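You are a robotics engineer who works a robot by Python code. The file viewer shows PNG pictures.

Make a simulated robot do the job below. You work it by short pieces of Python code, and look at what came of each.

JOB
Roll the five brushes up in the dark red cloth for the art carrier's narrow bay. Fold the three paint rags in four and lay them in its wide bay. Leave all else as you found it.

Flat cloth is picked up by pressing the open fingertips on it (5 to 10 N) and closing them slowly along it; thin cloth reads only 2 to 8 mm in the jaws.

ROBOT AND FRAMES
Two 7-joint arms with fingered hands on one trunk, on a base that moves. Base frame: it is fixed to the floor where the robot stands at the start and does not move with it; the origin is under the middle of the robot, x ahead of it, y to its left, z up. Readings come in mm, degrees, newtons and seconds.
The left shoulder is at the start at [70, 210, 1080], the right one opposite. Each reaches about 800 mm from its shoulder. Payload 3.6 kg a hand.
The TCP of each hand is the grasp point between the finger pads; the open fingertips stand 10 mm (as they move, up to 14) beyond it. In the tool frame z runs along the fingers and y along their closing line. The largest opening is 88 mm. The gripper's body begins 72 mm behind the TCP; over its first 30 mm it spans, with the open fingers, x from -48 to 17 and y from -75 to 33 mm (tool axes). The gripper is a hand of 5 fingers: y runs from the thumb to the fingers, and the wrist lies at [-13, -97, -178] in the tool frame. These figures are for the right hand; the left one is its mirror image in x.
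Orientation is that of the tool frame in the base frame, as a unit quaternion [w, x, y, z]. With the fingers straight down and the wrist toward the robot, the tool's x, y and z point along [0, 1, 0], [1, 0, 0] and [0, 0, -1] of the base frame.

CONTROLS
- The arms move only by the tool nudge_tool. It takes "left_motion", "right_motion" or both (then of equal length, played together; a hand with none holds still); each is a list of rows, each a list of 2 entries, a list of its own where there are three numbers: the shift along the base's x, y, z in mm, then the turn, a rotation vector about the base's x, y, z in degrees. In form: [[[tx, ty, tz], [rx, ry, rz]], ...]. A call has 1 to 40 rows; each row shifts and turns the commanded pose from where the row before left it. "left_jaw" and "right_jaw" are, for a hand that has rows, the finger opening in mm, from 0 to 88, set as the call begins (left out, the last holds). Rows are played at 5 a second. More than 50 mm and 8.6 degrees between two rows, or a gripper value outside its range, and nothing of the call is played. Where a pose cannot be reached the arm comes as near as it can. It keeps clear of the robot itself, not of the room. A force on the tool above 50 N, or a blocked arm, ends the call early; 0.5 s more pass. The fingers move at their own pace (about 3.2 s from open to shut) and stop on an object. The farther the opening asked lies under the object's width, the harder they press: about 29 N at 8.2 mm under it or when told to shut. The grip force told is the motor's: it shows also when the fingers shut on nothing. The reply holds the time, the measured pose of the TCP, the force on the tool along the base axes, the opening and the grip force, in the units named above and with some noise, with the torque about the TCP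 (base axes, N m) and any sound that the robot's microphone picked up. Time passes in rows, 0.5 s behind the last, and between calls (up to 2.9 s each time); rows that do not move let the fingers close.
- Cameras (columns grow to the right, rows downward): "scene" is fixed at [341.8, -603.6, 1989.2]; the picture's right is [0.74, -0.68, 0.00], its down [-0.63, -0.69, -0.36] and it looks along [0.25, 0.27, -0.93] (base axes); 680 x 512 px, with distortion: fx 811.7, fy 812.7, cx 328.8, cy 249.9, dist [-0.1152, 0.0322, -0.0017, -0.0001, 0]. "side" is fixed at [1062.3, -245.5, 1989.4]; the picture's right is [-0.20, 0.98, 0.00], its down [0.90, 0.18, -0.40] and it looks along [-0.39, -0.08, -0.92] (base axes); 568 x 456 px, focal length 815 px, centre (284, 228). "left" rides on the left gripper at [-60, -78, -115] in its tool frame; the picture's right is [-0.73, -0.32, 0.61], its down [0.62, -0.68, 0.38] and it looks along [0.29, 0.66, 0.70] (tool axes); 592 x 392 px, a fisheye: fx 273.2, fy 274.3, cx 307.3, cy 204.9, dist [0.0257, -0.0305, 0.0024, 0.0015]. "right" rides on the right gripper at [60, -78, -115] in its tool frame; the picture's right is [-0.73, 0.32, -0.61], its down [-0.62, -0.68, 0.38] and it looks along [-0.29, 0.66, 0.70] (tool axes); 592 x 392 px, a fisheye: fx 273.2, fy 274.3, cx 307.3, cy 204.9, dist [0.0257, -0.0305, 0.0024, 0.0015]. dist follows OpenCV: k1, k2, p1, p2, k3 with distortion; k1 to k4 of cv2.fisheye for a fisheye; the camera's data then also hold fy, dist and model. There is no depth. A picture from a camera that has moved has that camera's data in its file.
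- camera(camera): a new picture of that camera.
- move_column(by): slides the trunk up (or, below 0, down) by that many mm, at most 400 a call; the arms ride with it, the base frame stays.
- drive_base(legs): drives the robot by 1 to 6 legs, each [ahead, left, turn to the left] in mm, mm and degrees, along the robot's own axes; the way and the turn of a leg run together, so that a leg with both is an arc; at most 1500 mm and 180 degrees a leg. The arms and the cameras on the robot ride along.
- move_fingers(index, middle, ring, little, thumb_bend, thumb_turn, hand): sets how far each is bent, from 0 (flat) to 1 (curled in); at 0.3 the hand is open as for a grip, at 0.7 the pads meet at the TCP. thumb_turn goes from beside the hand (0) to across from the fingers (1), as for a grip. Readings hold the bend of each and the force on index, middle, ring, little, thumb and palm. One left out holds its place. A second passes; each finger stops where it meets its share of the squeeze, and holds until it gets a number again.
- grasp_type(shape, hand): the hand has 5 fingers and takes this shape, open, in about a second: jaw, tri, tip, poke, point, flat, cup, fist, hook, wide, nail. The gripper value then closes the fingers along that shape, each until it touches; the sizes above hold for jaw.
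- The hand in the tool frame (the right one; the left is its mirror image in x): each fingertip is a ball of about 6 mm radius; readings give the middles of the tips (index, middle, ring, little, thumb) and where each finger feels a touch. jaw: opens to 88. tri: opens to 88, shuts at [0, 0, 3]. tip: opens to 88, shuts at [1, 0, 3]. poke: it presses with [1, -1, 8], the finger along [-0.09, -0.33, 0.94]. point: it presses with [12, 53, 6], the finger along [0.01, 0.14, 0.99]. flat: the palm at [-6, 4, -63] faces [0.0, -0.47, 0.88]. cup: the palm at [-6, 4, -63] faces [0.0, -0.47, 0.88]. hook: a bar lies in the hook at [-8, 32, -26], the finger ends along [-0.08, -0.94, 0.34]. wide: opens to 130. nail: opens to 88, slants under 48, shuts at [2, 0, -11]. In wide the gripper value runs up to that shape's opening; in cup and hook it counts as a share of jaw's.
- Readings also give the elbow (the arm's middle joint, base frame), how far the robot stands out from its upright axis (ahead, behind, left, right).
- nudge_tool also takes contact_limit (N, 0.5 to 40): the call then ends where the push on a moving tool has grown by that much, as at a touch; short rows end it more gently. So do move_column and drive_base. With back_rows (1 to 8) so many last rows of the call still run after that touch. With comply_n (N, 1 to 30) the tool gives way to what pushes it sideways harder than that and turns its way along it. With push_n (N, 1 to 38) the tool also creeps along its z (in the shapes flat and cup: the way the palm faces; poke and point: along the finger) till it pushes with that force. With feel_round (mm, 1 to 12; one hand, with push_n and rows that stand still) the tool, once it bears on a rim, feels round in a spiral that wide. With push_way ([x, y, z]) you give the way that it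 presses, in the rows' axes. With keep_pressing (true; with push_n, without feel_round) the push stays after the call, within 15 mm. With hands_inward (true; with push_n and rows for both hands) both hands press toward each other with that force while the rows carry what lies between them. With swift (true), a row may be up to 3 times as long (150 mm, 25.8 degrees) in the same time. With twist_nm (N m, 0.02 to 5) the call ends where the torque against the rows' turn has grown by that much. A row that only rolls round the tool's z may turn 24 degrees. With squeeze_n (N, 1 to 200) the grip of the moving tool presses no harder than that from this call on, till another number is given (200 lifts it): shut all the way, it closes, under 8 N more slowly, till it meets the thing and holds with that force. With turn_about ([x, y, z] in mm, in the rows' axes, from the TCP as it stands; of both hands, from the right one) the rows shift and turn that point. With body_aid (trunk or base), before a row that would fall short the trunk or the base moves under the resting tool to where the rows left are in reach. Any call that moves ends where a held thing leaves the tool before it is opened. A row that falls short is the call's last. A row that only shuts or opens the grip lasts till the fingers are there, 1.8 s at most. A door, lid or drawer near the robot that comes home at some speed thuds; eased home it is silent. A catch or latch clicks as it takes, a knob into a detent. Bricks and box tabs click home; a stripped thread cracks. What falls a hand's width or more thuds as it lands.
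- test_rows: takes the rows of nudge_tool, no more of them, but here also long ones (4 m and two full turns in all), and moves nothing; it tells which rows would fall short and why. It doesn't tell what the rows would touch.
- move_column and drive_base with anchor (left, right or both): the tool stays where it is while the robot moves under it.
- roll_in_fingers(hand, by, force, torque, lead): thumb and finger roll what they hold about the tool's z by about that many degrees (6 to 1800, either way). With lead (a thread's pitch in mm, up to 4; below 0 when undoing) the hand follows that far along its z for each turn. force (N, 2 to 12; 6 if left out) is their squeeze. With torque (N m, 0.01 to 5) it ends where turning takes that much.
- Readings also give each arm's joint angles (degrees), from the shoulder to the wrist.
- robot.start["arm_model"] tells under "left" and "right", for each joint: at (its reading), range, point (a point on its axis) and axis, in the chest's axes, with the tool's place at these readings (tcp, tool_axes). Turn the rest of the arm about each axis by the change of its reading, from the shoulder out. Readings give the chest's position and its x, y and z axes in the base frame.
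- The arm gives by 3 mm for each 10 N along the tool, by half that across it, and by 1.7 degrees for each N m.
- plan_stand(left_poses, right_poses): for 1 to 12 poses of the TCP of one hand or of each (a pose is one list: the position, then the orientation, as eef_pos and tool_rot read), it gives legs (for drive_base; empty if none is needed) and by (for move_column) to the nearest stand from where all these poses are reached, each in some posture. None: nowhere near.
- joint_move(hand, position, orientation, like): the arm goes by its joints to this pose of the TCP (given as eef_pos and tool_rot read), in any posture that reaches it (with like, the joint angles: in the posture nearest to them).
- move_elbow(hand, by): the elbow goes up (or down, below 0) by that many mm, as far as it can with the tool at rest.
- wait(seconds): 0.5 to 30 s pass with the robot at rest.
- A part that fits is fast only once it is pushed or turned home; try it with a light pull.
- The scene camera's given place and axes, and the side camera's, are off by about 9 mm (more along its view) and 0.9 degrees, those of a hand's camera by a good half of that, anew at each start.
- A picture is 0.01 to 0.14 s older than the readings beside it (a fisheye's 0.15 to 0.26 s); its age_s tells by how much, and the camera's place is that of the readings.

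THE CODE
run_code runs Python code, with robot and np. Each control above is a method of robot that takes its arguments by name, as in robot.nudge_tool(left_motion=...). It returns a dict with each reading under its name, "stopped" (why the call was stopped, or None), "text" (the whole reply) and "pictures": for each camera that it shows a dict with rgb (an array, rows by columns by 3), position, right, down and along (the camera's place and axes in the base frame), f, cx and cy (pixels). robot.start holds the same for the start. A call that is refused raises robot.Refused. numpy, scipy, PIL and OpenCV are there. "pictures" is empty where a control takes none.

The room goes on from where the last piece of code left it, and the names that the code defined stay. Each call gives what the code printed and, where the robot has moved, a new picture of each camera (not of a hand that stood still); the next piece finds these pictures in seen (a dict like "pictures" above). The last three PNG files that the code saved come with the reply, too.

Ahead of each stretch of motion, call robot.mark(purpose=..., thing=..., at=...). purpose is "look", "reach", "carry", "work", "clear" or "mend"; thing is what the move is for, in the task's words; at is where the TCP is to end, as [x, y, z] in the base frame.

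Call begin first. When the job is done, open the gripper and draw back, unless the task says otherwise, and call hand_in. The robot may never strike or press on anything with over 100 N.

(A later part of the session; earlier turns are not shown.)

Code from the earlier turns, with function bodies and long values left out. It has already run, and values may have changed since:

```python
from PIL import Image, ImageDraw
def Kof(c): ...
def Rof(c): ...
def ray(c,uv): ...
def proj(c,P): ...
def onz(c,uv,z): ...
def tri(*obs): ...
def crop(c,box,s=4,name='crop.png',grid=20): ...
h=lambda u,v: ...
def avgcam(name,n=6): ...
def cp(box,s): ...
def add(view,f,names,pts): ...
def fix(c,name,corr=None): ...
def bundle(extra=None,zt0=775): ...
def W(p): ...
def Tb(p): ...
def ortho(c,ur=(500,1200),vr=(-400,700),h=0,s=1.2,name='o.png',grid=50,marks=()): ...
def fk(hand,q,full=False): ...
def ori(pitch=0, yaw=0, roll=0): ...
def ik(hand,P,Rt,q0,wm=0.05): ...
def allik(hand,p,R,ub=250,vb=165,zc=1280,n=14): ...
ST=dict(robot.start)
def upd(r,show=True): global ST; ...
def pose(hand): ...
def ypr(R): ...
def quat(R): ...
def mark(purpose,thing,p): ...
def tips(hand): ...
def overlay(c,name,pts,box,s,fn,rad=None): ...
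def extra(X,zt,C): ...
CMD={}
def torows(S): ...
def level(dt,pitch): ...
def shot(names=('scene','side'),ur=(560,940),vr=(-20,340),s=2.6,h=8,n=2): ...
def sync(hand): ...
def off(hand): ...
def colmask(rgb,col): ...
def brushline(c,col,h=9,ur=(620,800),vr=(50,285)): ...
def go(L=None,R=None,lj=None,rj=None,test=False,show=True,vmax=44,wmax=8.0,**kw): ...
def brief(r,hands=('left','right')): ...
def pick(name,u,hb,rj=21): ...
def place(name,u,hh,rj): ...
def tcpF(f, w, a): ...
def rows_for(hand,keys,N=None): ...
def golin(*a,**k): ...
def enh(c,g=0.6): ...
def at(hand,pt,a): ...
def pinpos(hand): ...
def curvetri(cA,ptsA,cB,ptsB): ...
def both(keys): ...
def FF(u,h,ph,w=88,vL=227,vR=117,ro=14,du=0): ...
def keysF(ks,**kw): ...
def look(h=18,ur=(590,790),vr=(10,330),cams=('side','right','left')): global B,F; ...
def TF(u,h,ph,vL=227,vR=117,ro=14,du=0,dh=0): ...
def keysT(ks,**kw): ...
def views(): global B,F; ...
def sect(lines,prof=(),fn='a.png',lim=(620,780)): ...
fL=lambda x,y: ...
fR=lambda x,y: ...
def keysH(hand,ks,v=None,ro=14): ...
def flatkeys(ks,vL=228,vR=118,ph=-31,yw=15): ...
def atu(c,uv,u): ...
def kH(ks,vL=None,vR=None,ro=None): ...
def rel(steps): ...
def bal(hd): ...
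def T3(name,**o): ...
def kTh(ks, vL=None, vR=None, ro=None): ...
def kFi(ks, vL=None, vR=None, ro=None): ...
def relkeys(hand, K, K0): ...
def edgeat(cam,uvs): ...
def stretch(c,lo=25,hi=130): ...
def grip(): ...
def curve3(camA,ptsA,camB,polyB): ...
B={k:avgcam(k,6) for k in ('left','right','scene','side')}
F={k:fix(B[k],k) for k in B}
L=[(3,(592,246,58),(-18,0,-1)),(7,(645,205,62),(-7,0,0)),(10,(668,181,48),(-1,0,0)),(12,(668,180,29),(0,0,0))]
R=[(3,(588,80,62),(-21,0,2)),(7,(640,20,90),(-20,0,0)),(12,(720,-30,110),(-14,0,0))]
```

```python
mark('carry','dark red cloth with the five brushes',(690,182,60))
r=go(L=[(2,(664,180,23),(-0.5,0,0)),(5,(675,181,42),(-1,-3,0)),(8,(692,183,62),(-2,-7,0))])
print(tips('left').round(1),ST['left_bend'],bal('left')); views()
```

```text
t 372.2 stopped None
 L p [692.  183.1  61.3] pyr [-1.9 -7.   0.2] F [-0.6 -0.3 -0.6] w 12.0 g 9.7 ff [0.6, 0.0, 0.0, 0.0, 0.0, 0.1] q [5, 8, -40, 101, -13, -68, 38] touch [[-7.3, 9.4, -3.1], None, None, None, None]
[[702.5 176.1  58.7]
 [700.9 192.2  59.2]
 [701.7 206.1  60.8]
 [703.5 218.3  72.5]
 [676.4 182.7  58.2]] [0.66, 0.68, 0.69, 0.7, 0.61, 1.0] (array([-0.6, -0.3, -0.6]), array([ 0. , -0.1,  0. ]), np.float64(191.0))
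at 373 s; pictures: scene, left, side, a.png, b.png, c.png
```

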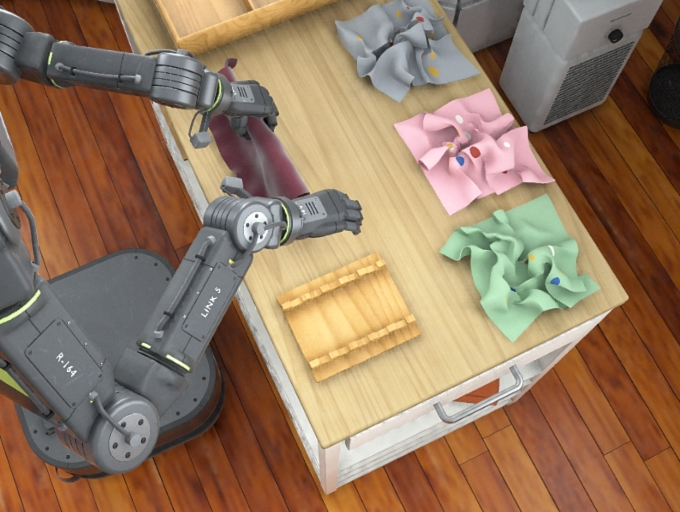

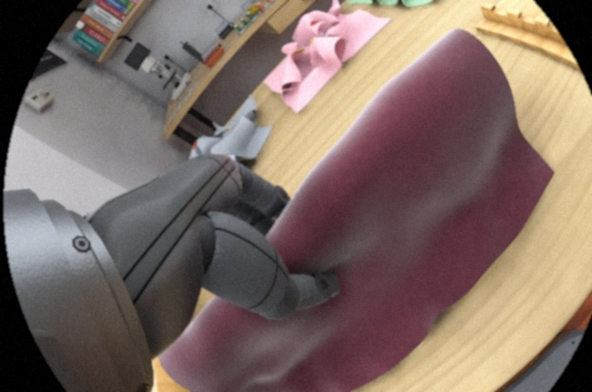

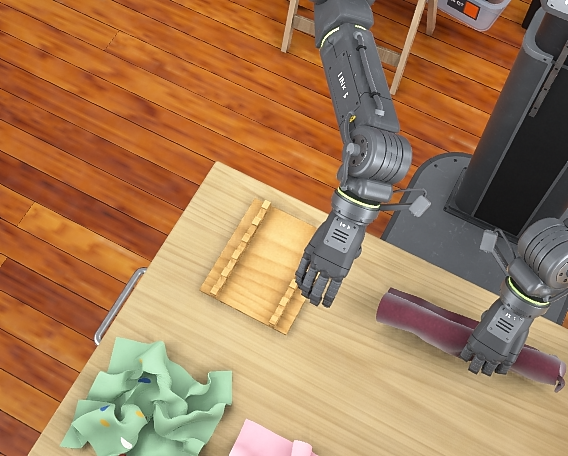

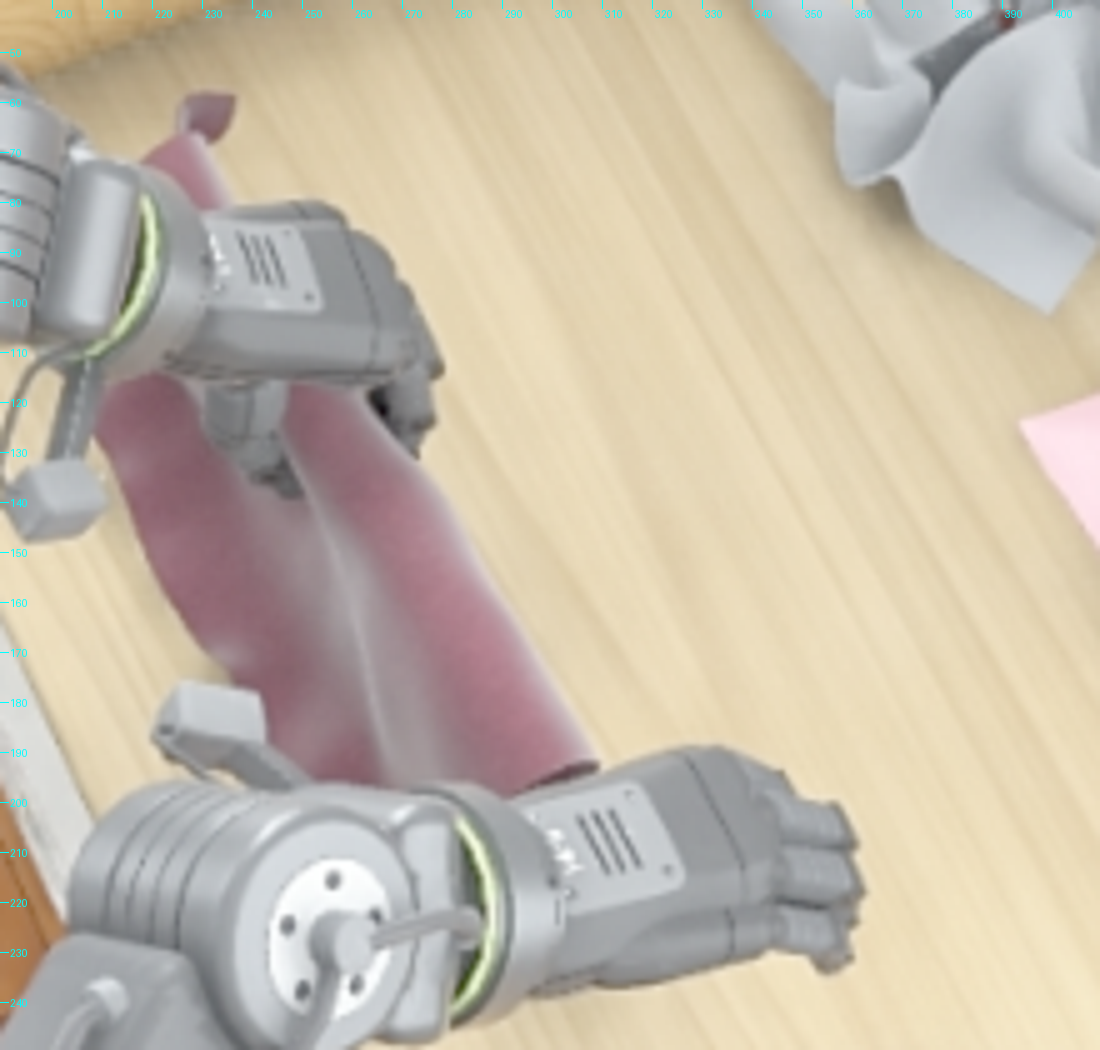

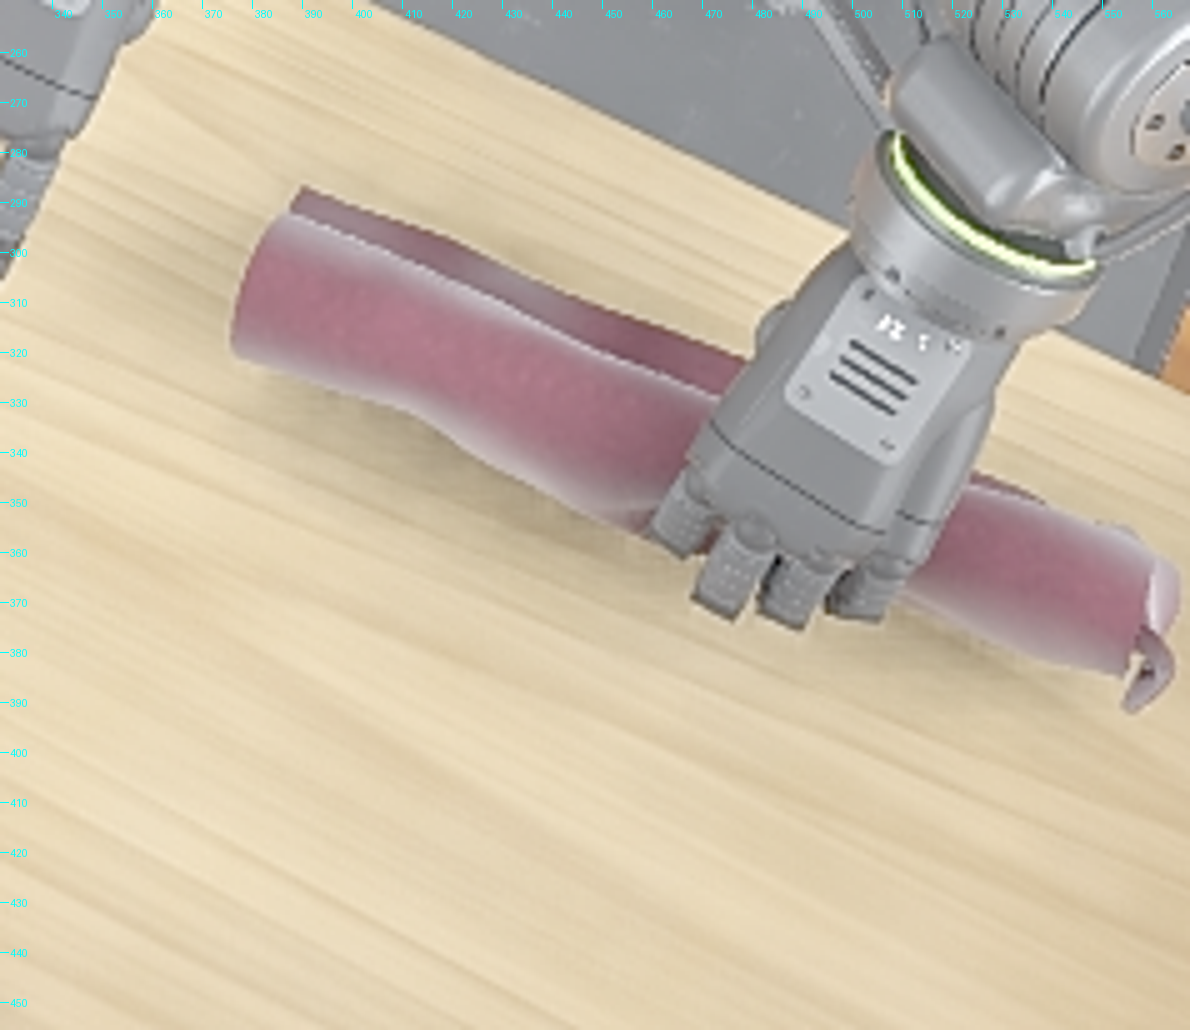

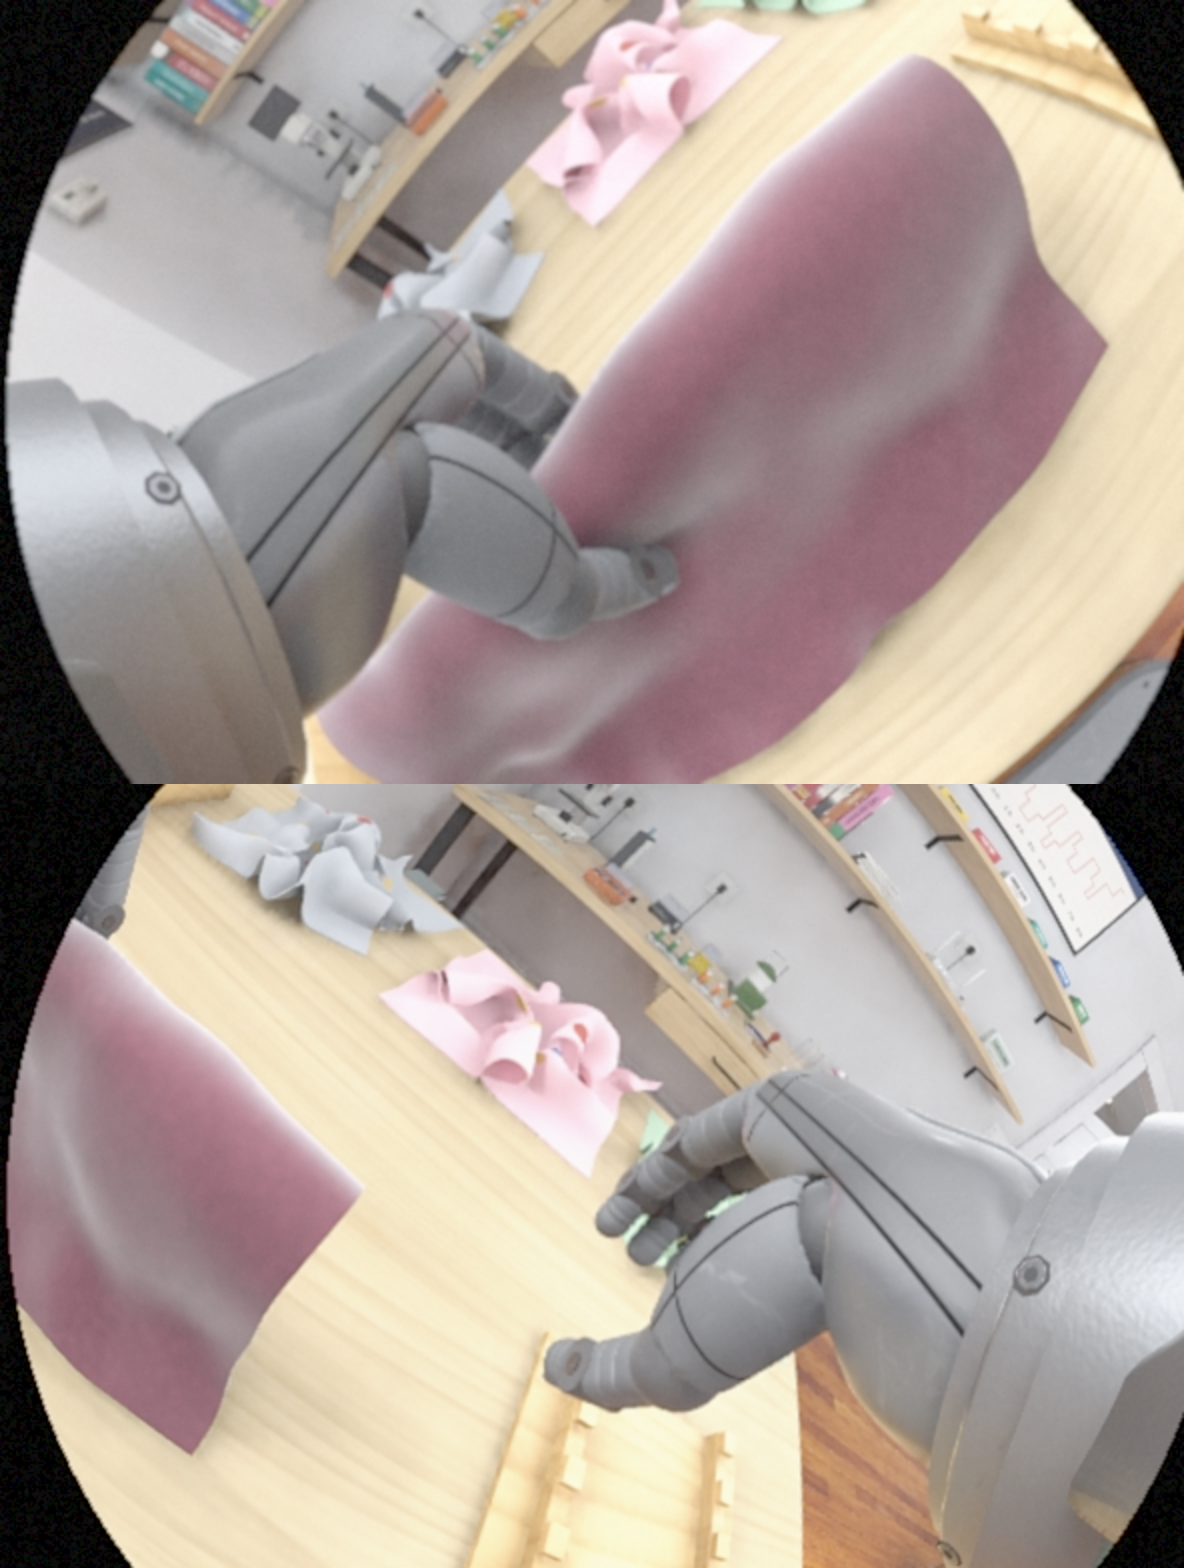

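```python
Fx=F
T3('tail R corner',left=(553,173),right=(96,334),side=(390,287))
T3('R end top',scene=(308.5,193),right=(181,203),left=(460,29))
T3('L curl',scene=(237,59),side=(556,392))
T3('L end',scene=(228,66),side=(555,384))
p,Rm=pose('left'); print(p)
ortho(enh(F['scene'],.7),(600,1060),(380,620),58,2,'a.png',20)
crop(B['scene'],(130,0,350,70),5,'b.png',10)
```

```text
tail R corner [641.8  36.2   3.1] [0.2, 0.5, 0.4]
R end top [710.1  32.9  88.1] [3.6, 3.1, 4.6]
L curl [709.4 298.7  99.7] [0.1, 0.1]
L end [694.1 297.7  88.9] [2.5, 2.5]
[692.  183.1  61.3]
at 373 s; pictures: a.png, b.png
```

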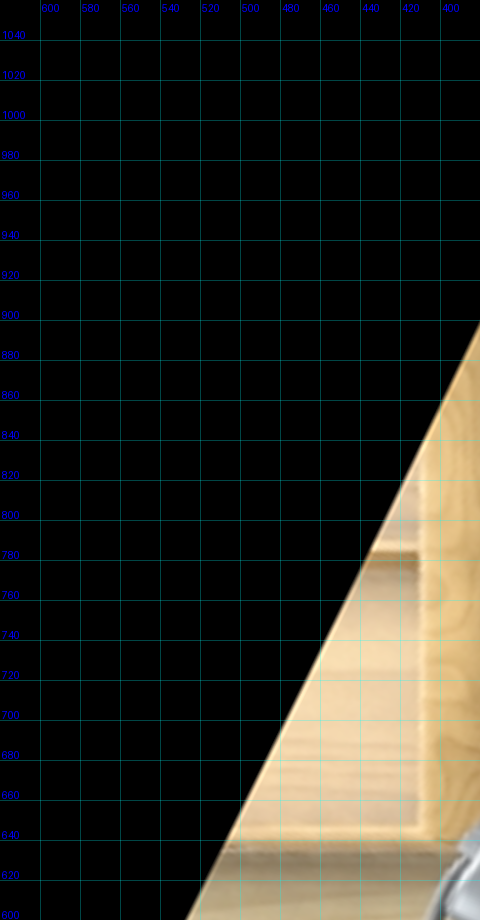

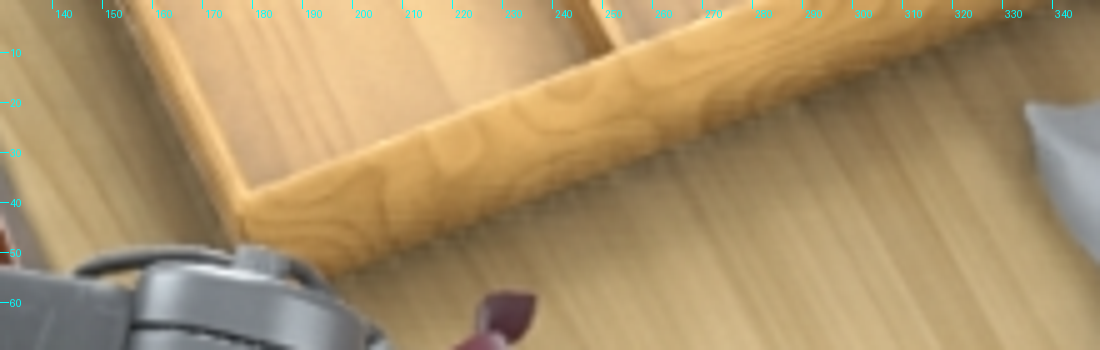

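```python
L=[(4,(722,200,120),(-5,-9,0)),(7,(745,260,150),(-6,-10,0)),(13,(762,450,152),(-5,-10,0)),(18,(765,590,148),(-3,-10,0))]
r=go(L=L,test=True)
if 'every row' in r['text']:
    mark('carry','dark red cloth with the five brushes',(765,590,148))
    r=go(L=L); views()
    Image.fromarray(enh(B['left'],.7)['rgb']).resize((1184,784),Image.BICUBIC).save('b.png')
    ortho(enh(F['left'],.7),(560,1100),(340,860),58,2,'a.png',20)
```

```text
18 every row is in reach
left fingertips at the last pose, as now bent (base frame): [[914.0, 327.0, 941.0], [918.0, 341.0, 941.0], [923.0, 355.0, 943.0], [928.0, 365.0, 954.0], [892.0, 341.0, 941.0]]
t 381.3 stopped None
 L p [765.3 591.  147.1] pyr [ -3.1 -10.    0.4] F [ 0.5 -0.  -0.6] w 11.8 g 9.9 ff [0.6, 0.0, 0.0, 0.0, 0.1, 0.0] q [6, 54, -8, 90, 58, -49, -7] touch [[-6.2, 8.4, -1.1], None, None, None, None]
at 383 s; pictures: scene, left, side, c.png, b.png, a.png
```

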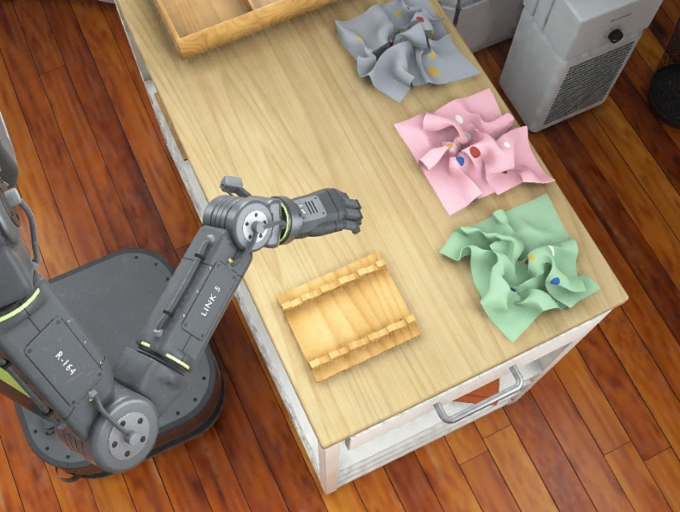

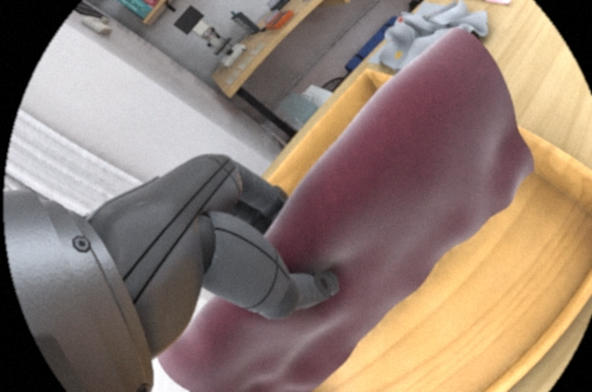

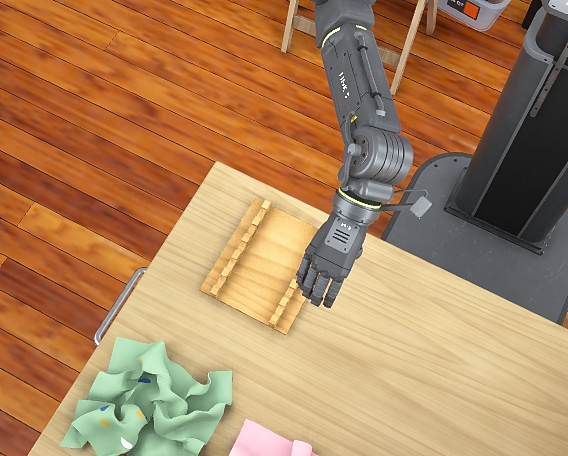

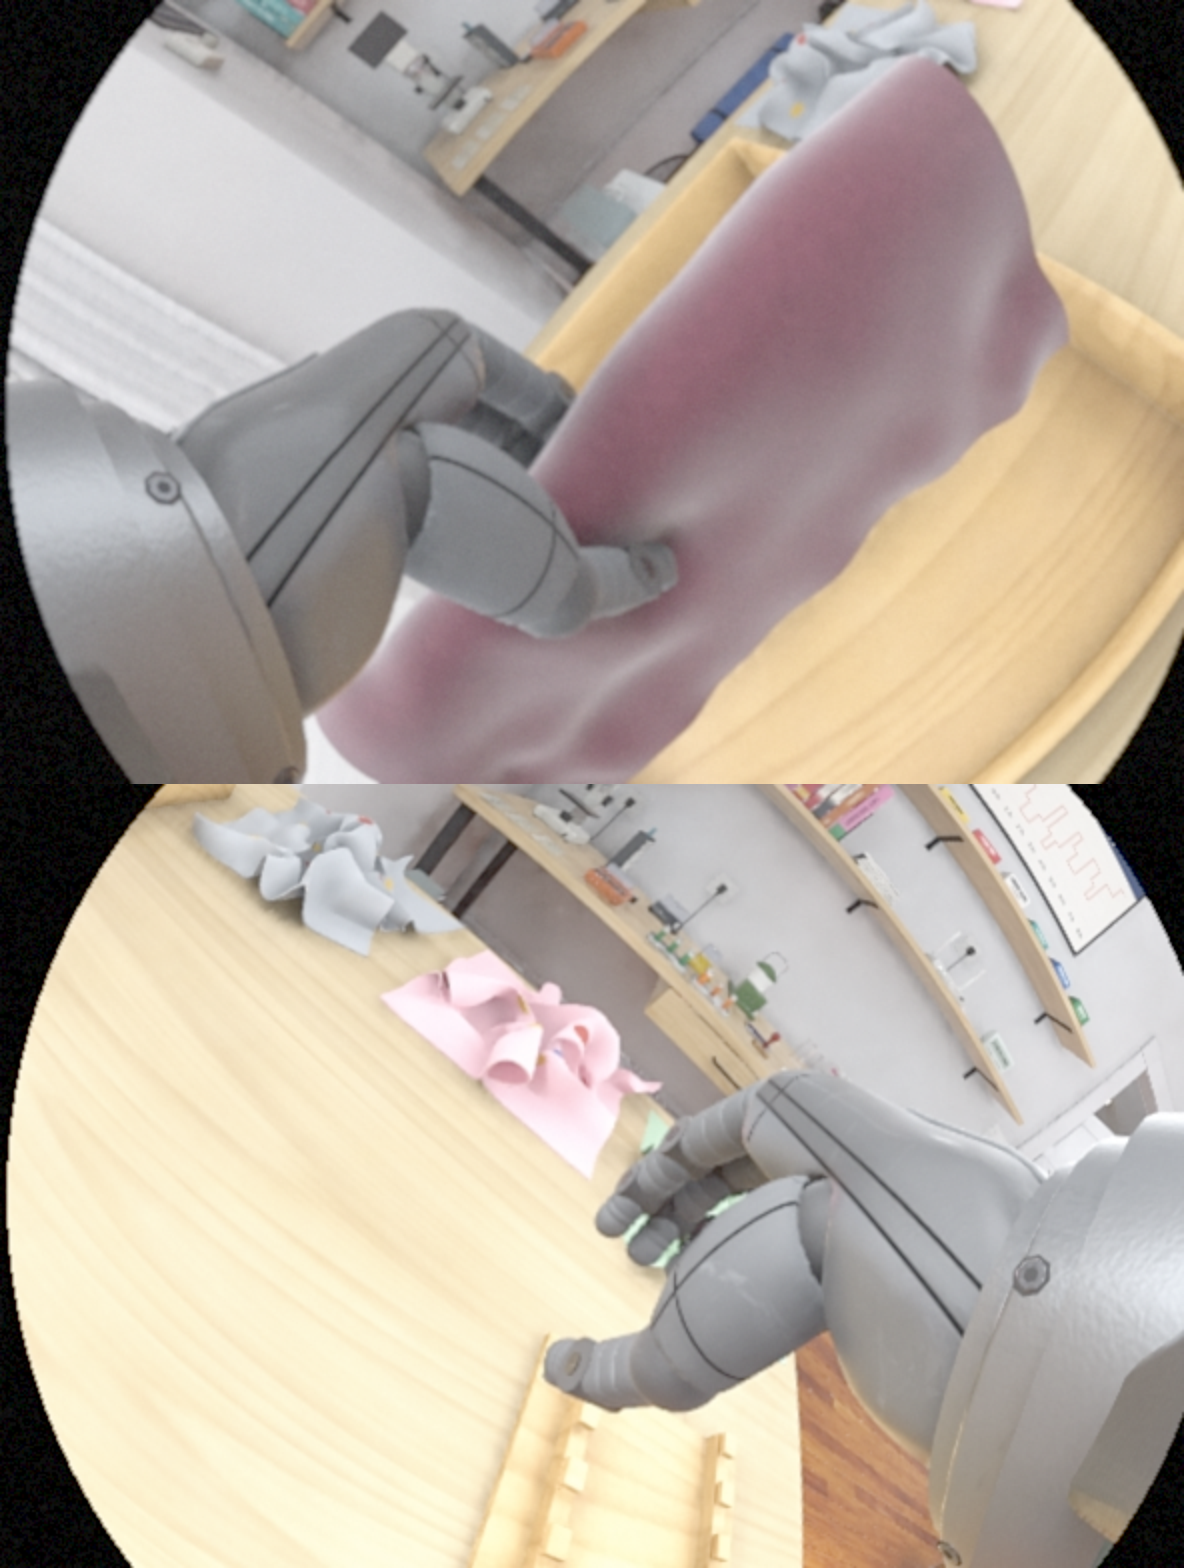

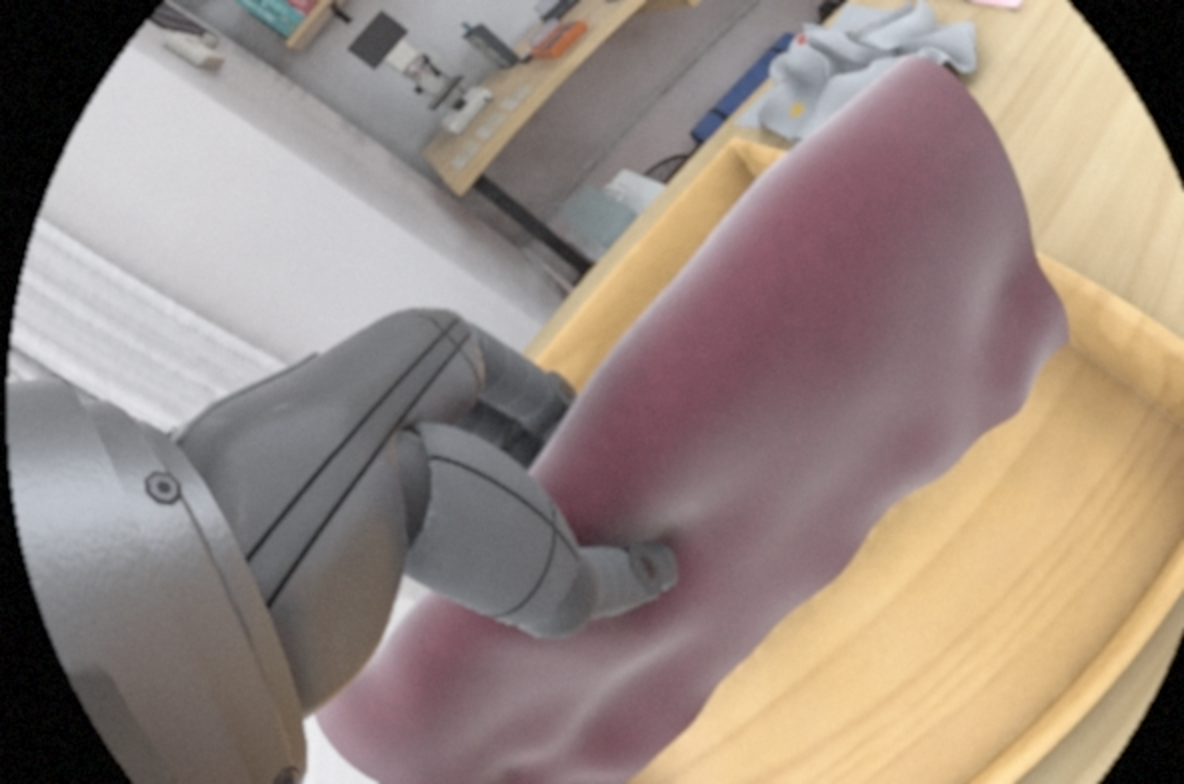

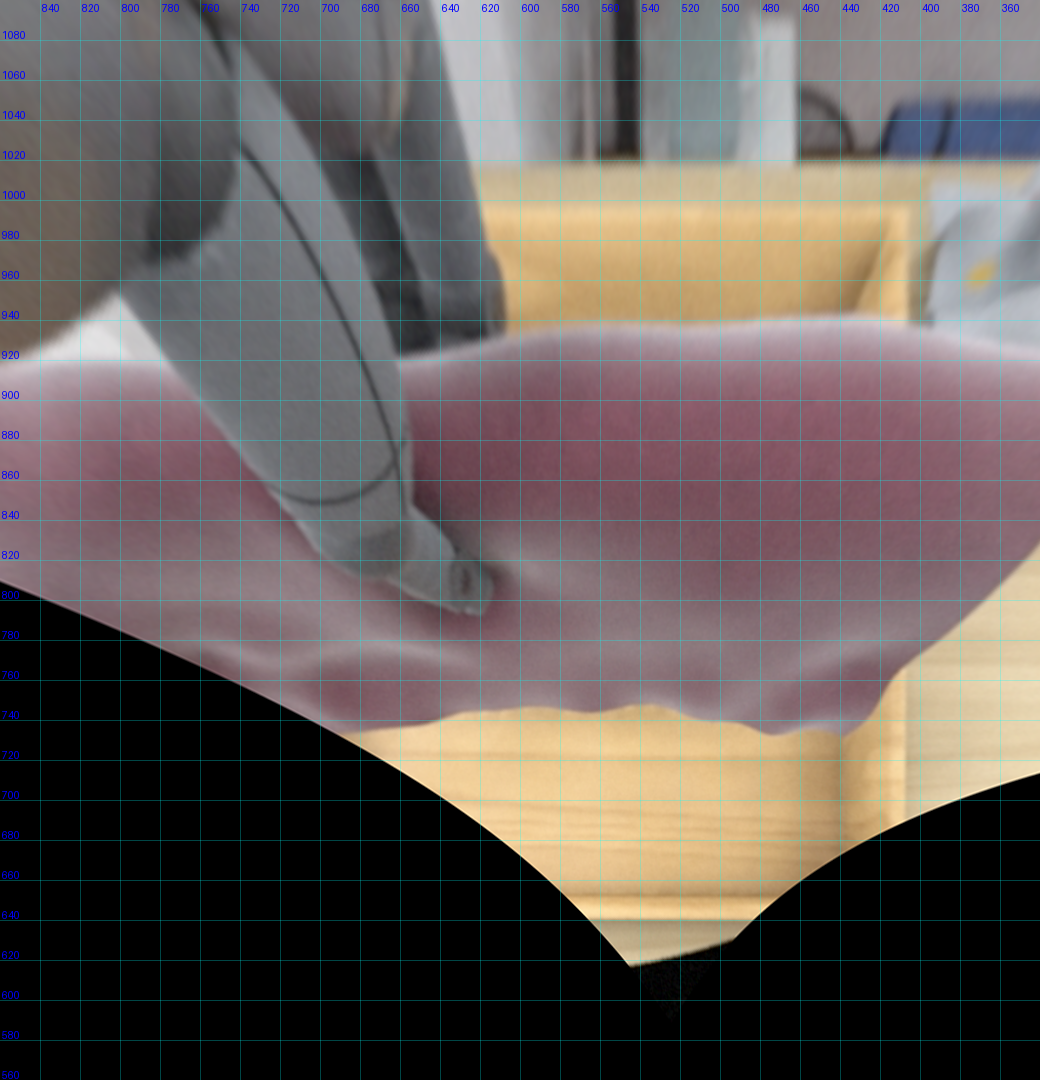

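```python
L=[(3,(780,585,108),(0,-10,0)),(5,(778,584,86),(2,-10,0)),(8,(751,584,71),(5,-10,0)),(11,(730,584,51),(9,-10,0)),(14,(716,584,35),(12,-10,0))]
r=go(L=L+[(16,(712,584,23),(12,-10,0))],test=True)
if 'every row' in r['text']:
    mark('carry','dark red cloth with the five brushes',(712,584,24))
    r=go(L=L); views()
    Image.fromarray(enh(B['left'],.7)['rgb']).resize((1184,784),Image.BICUBIC).save('c.png')
    crop(enh(B['scene'],.7),(130,0,350,70),5,'b.png',10)
    ortho(enh(F['left'],.7),(600,860),(380,760),12,2.5,'a.png',20)
```

```text
16 every row is in reach
left fingertips at the last pose, as now bent (base frame): [[860.0, 337.0, 813.0], [864.0, 352.0, 814.0], [870.0, 365.0, 816.0], [878.0, 374.0, 827.0], [839.0, 351.0, 820.0]]
t 388.9 stopped None
 L p [716.  584.2  34.8] pyr [ 12.  -10.    0.2] F [ 0.3 -0.3  0.7] w 11.0 g 9.8 ff [0.3, 0.0, 0.0, 0.1, 0.4, 0.0] q [8, 48, -18, 78, 53, -52, -9] touch [[-5.9, 8.6, 0.8], None, None, None, None]
at 390 s; pictures: scene, left, side, c.png, b.png, a.png
```

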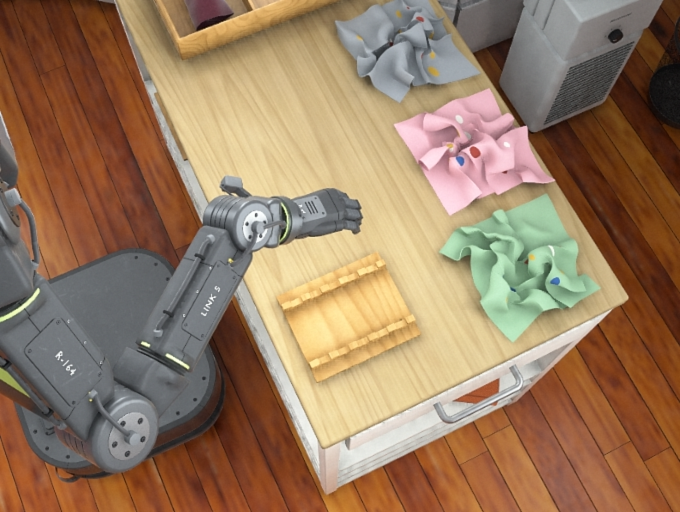

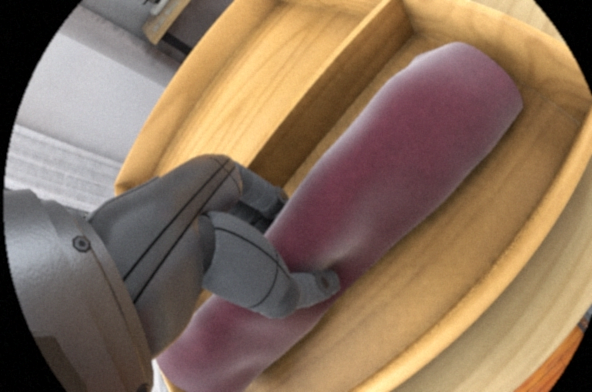

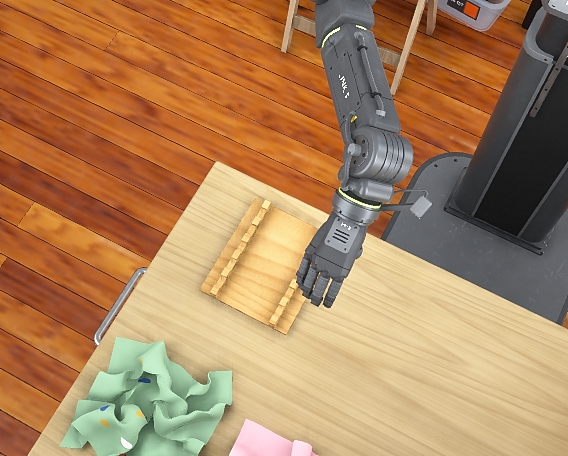

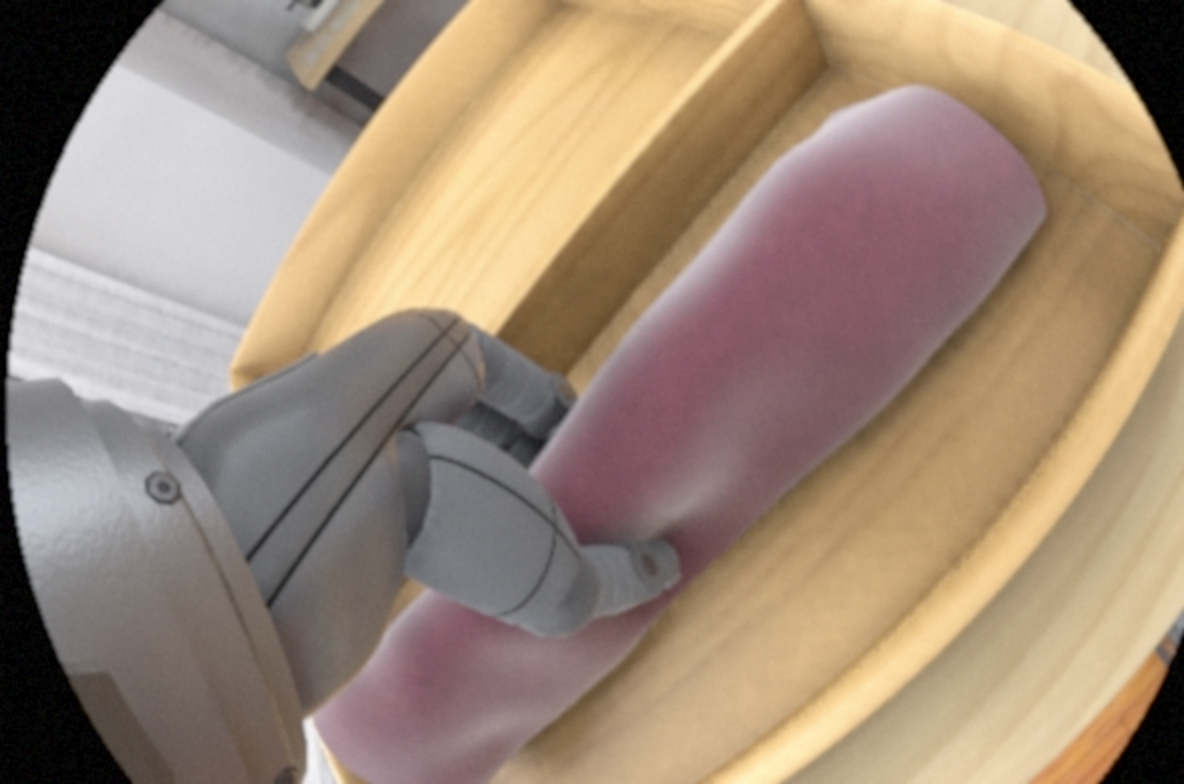

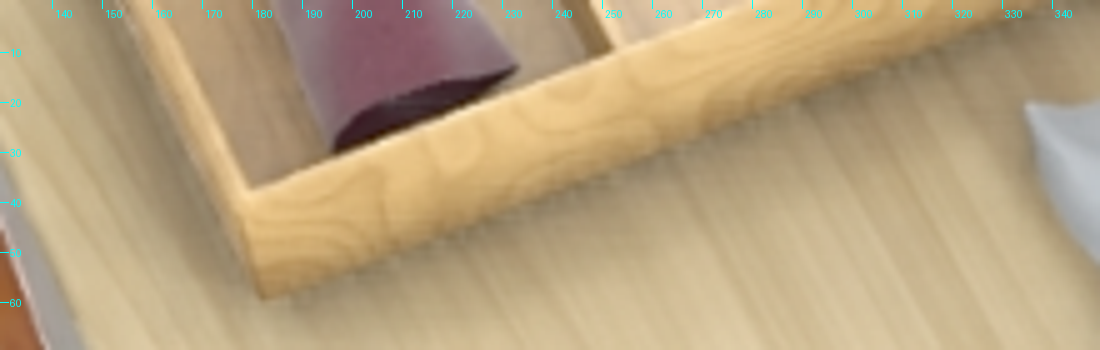

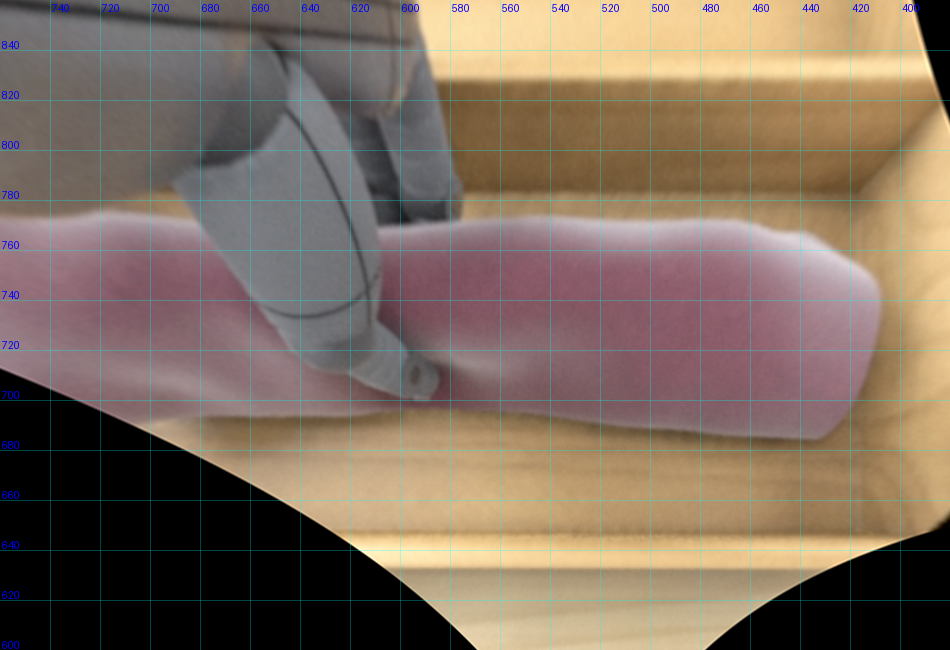

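```python
import inspect
views()
print(CMD)
```

```text
{'left': (array([716., 584.,  35.]), array([ 12., -10.,   0.])), 'right': (array([720., -30., 110.]), array([-14.,   0.,   0.]))}
at 390 s; pictures: a.png, b.png, c.png
```

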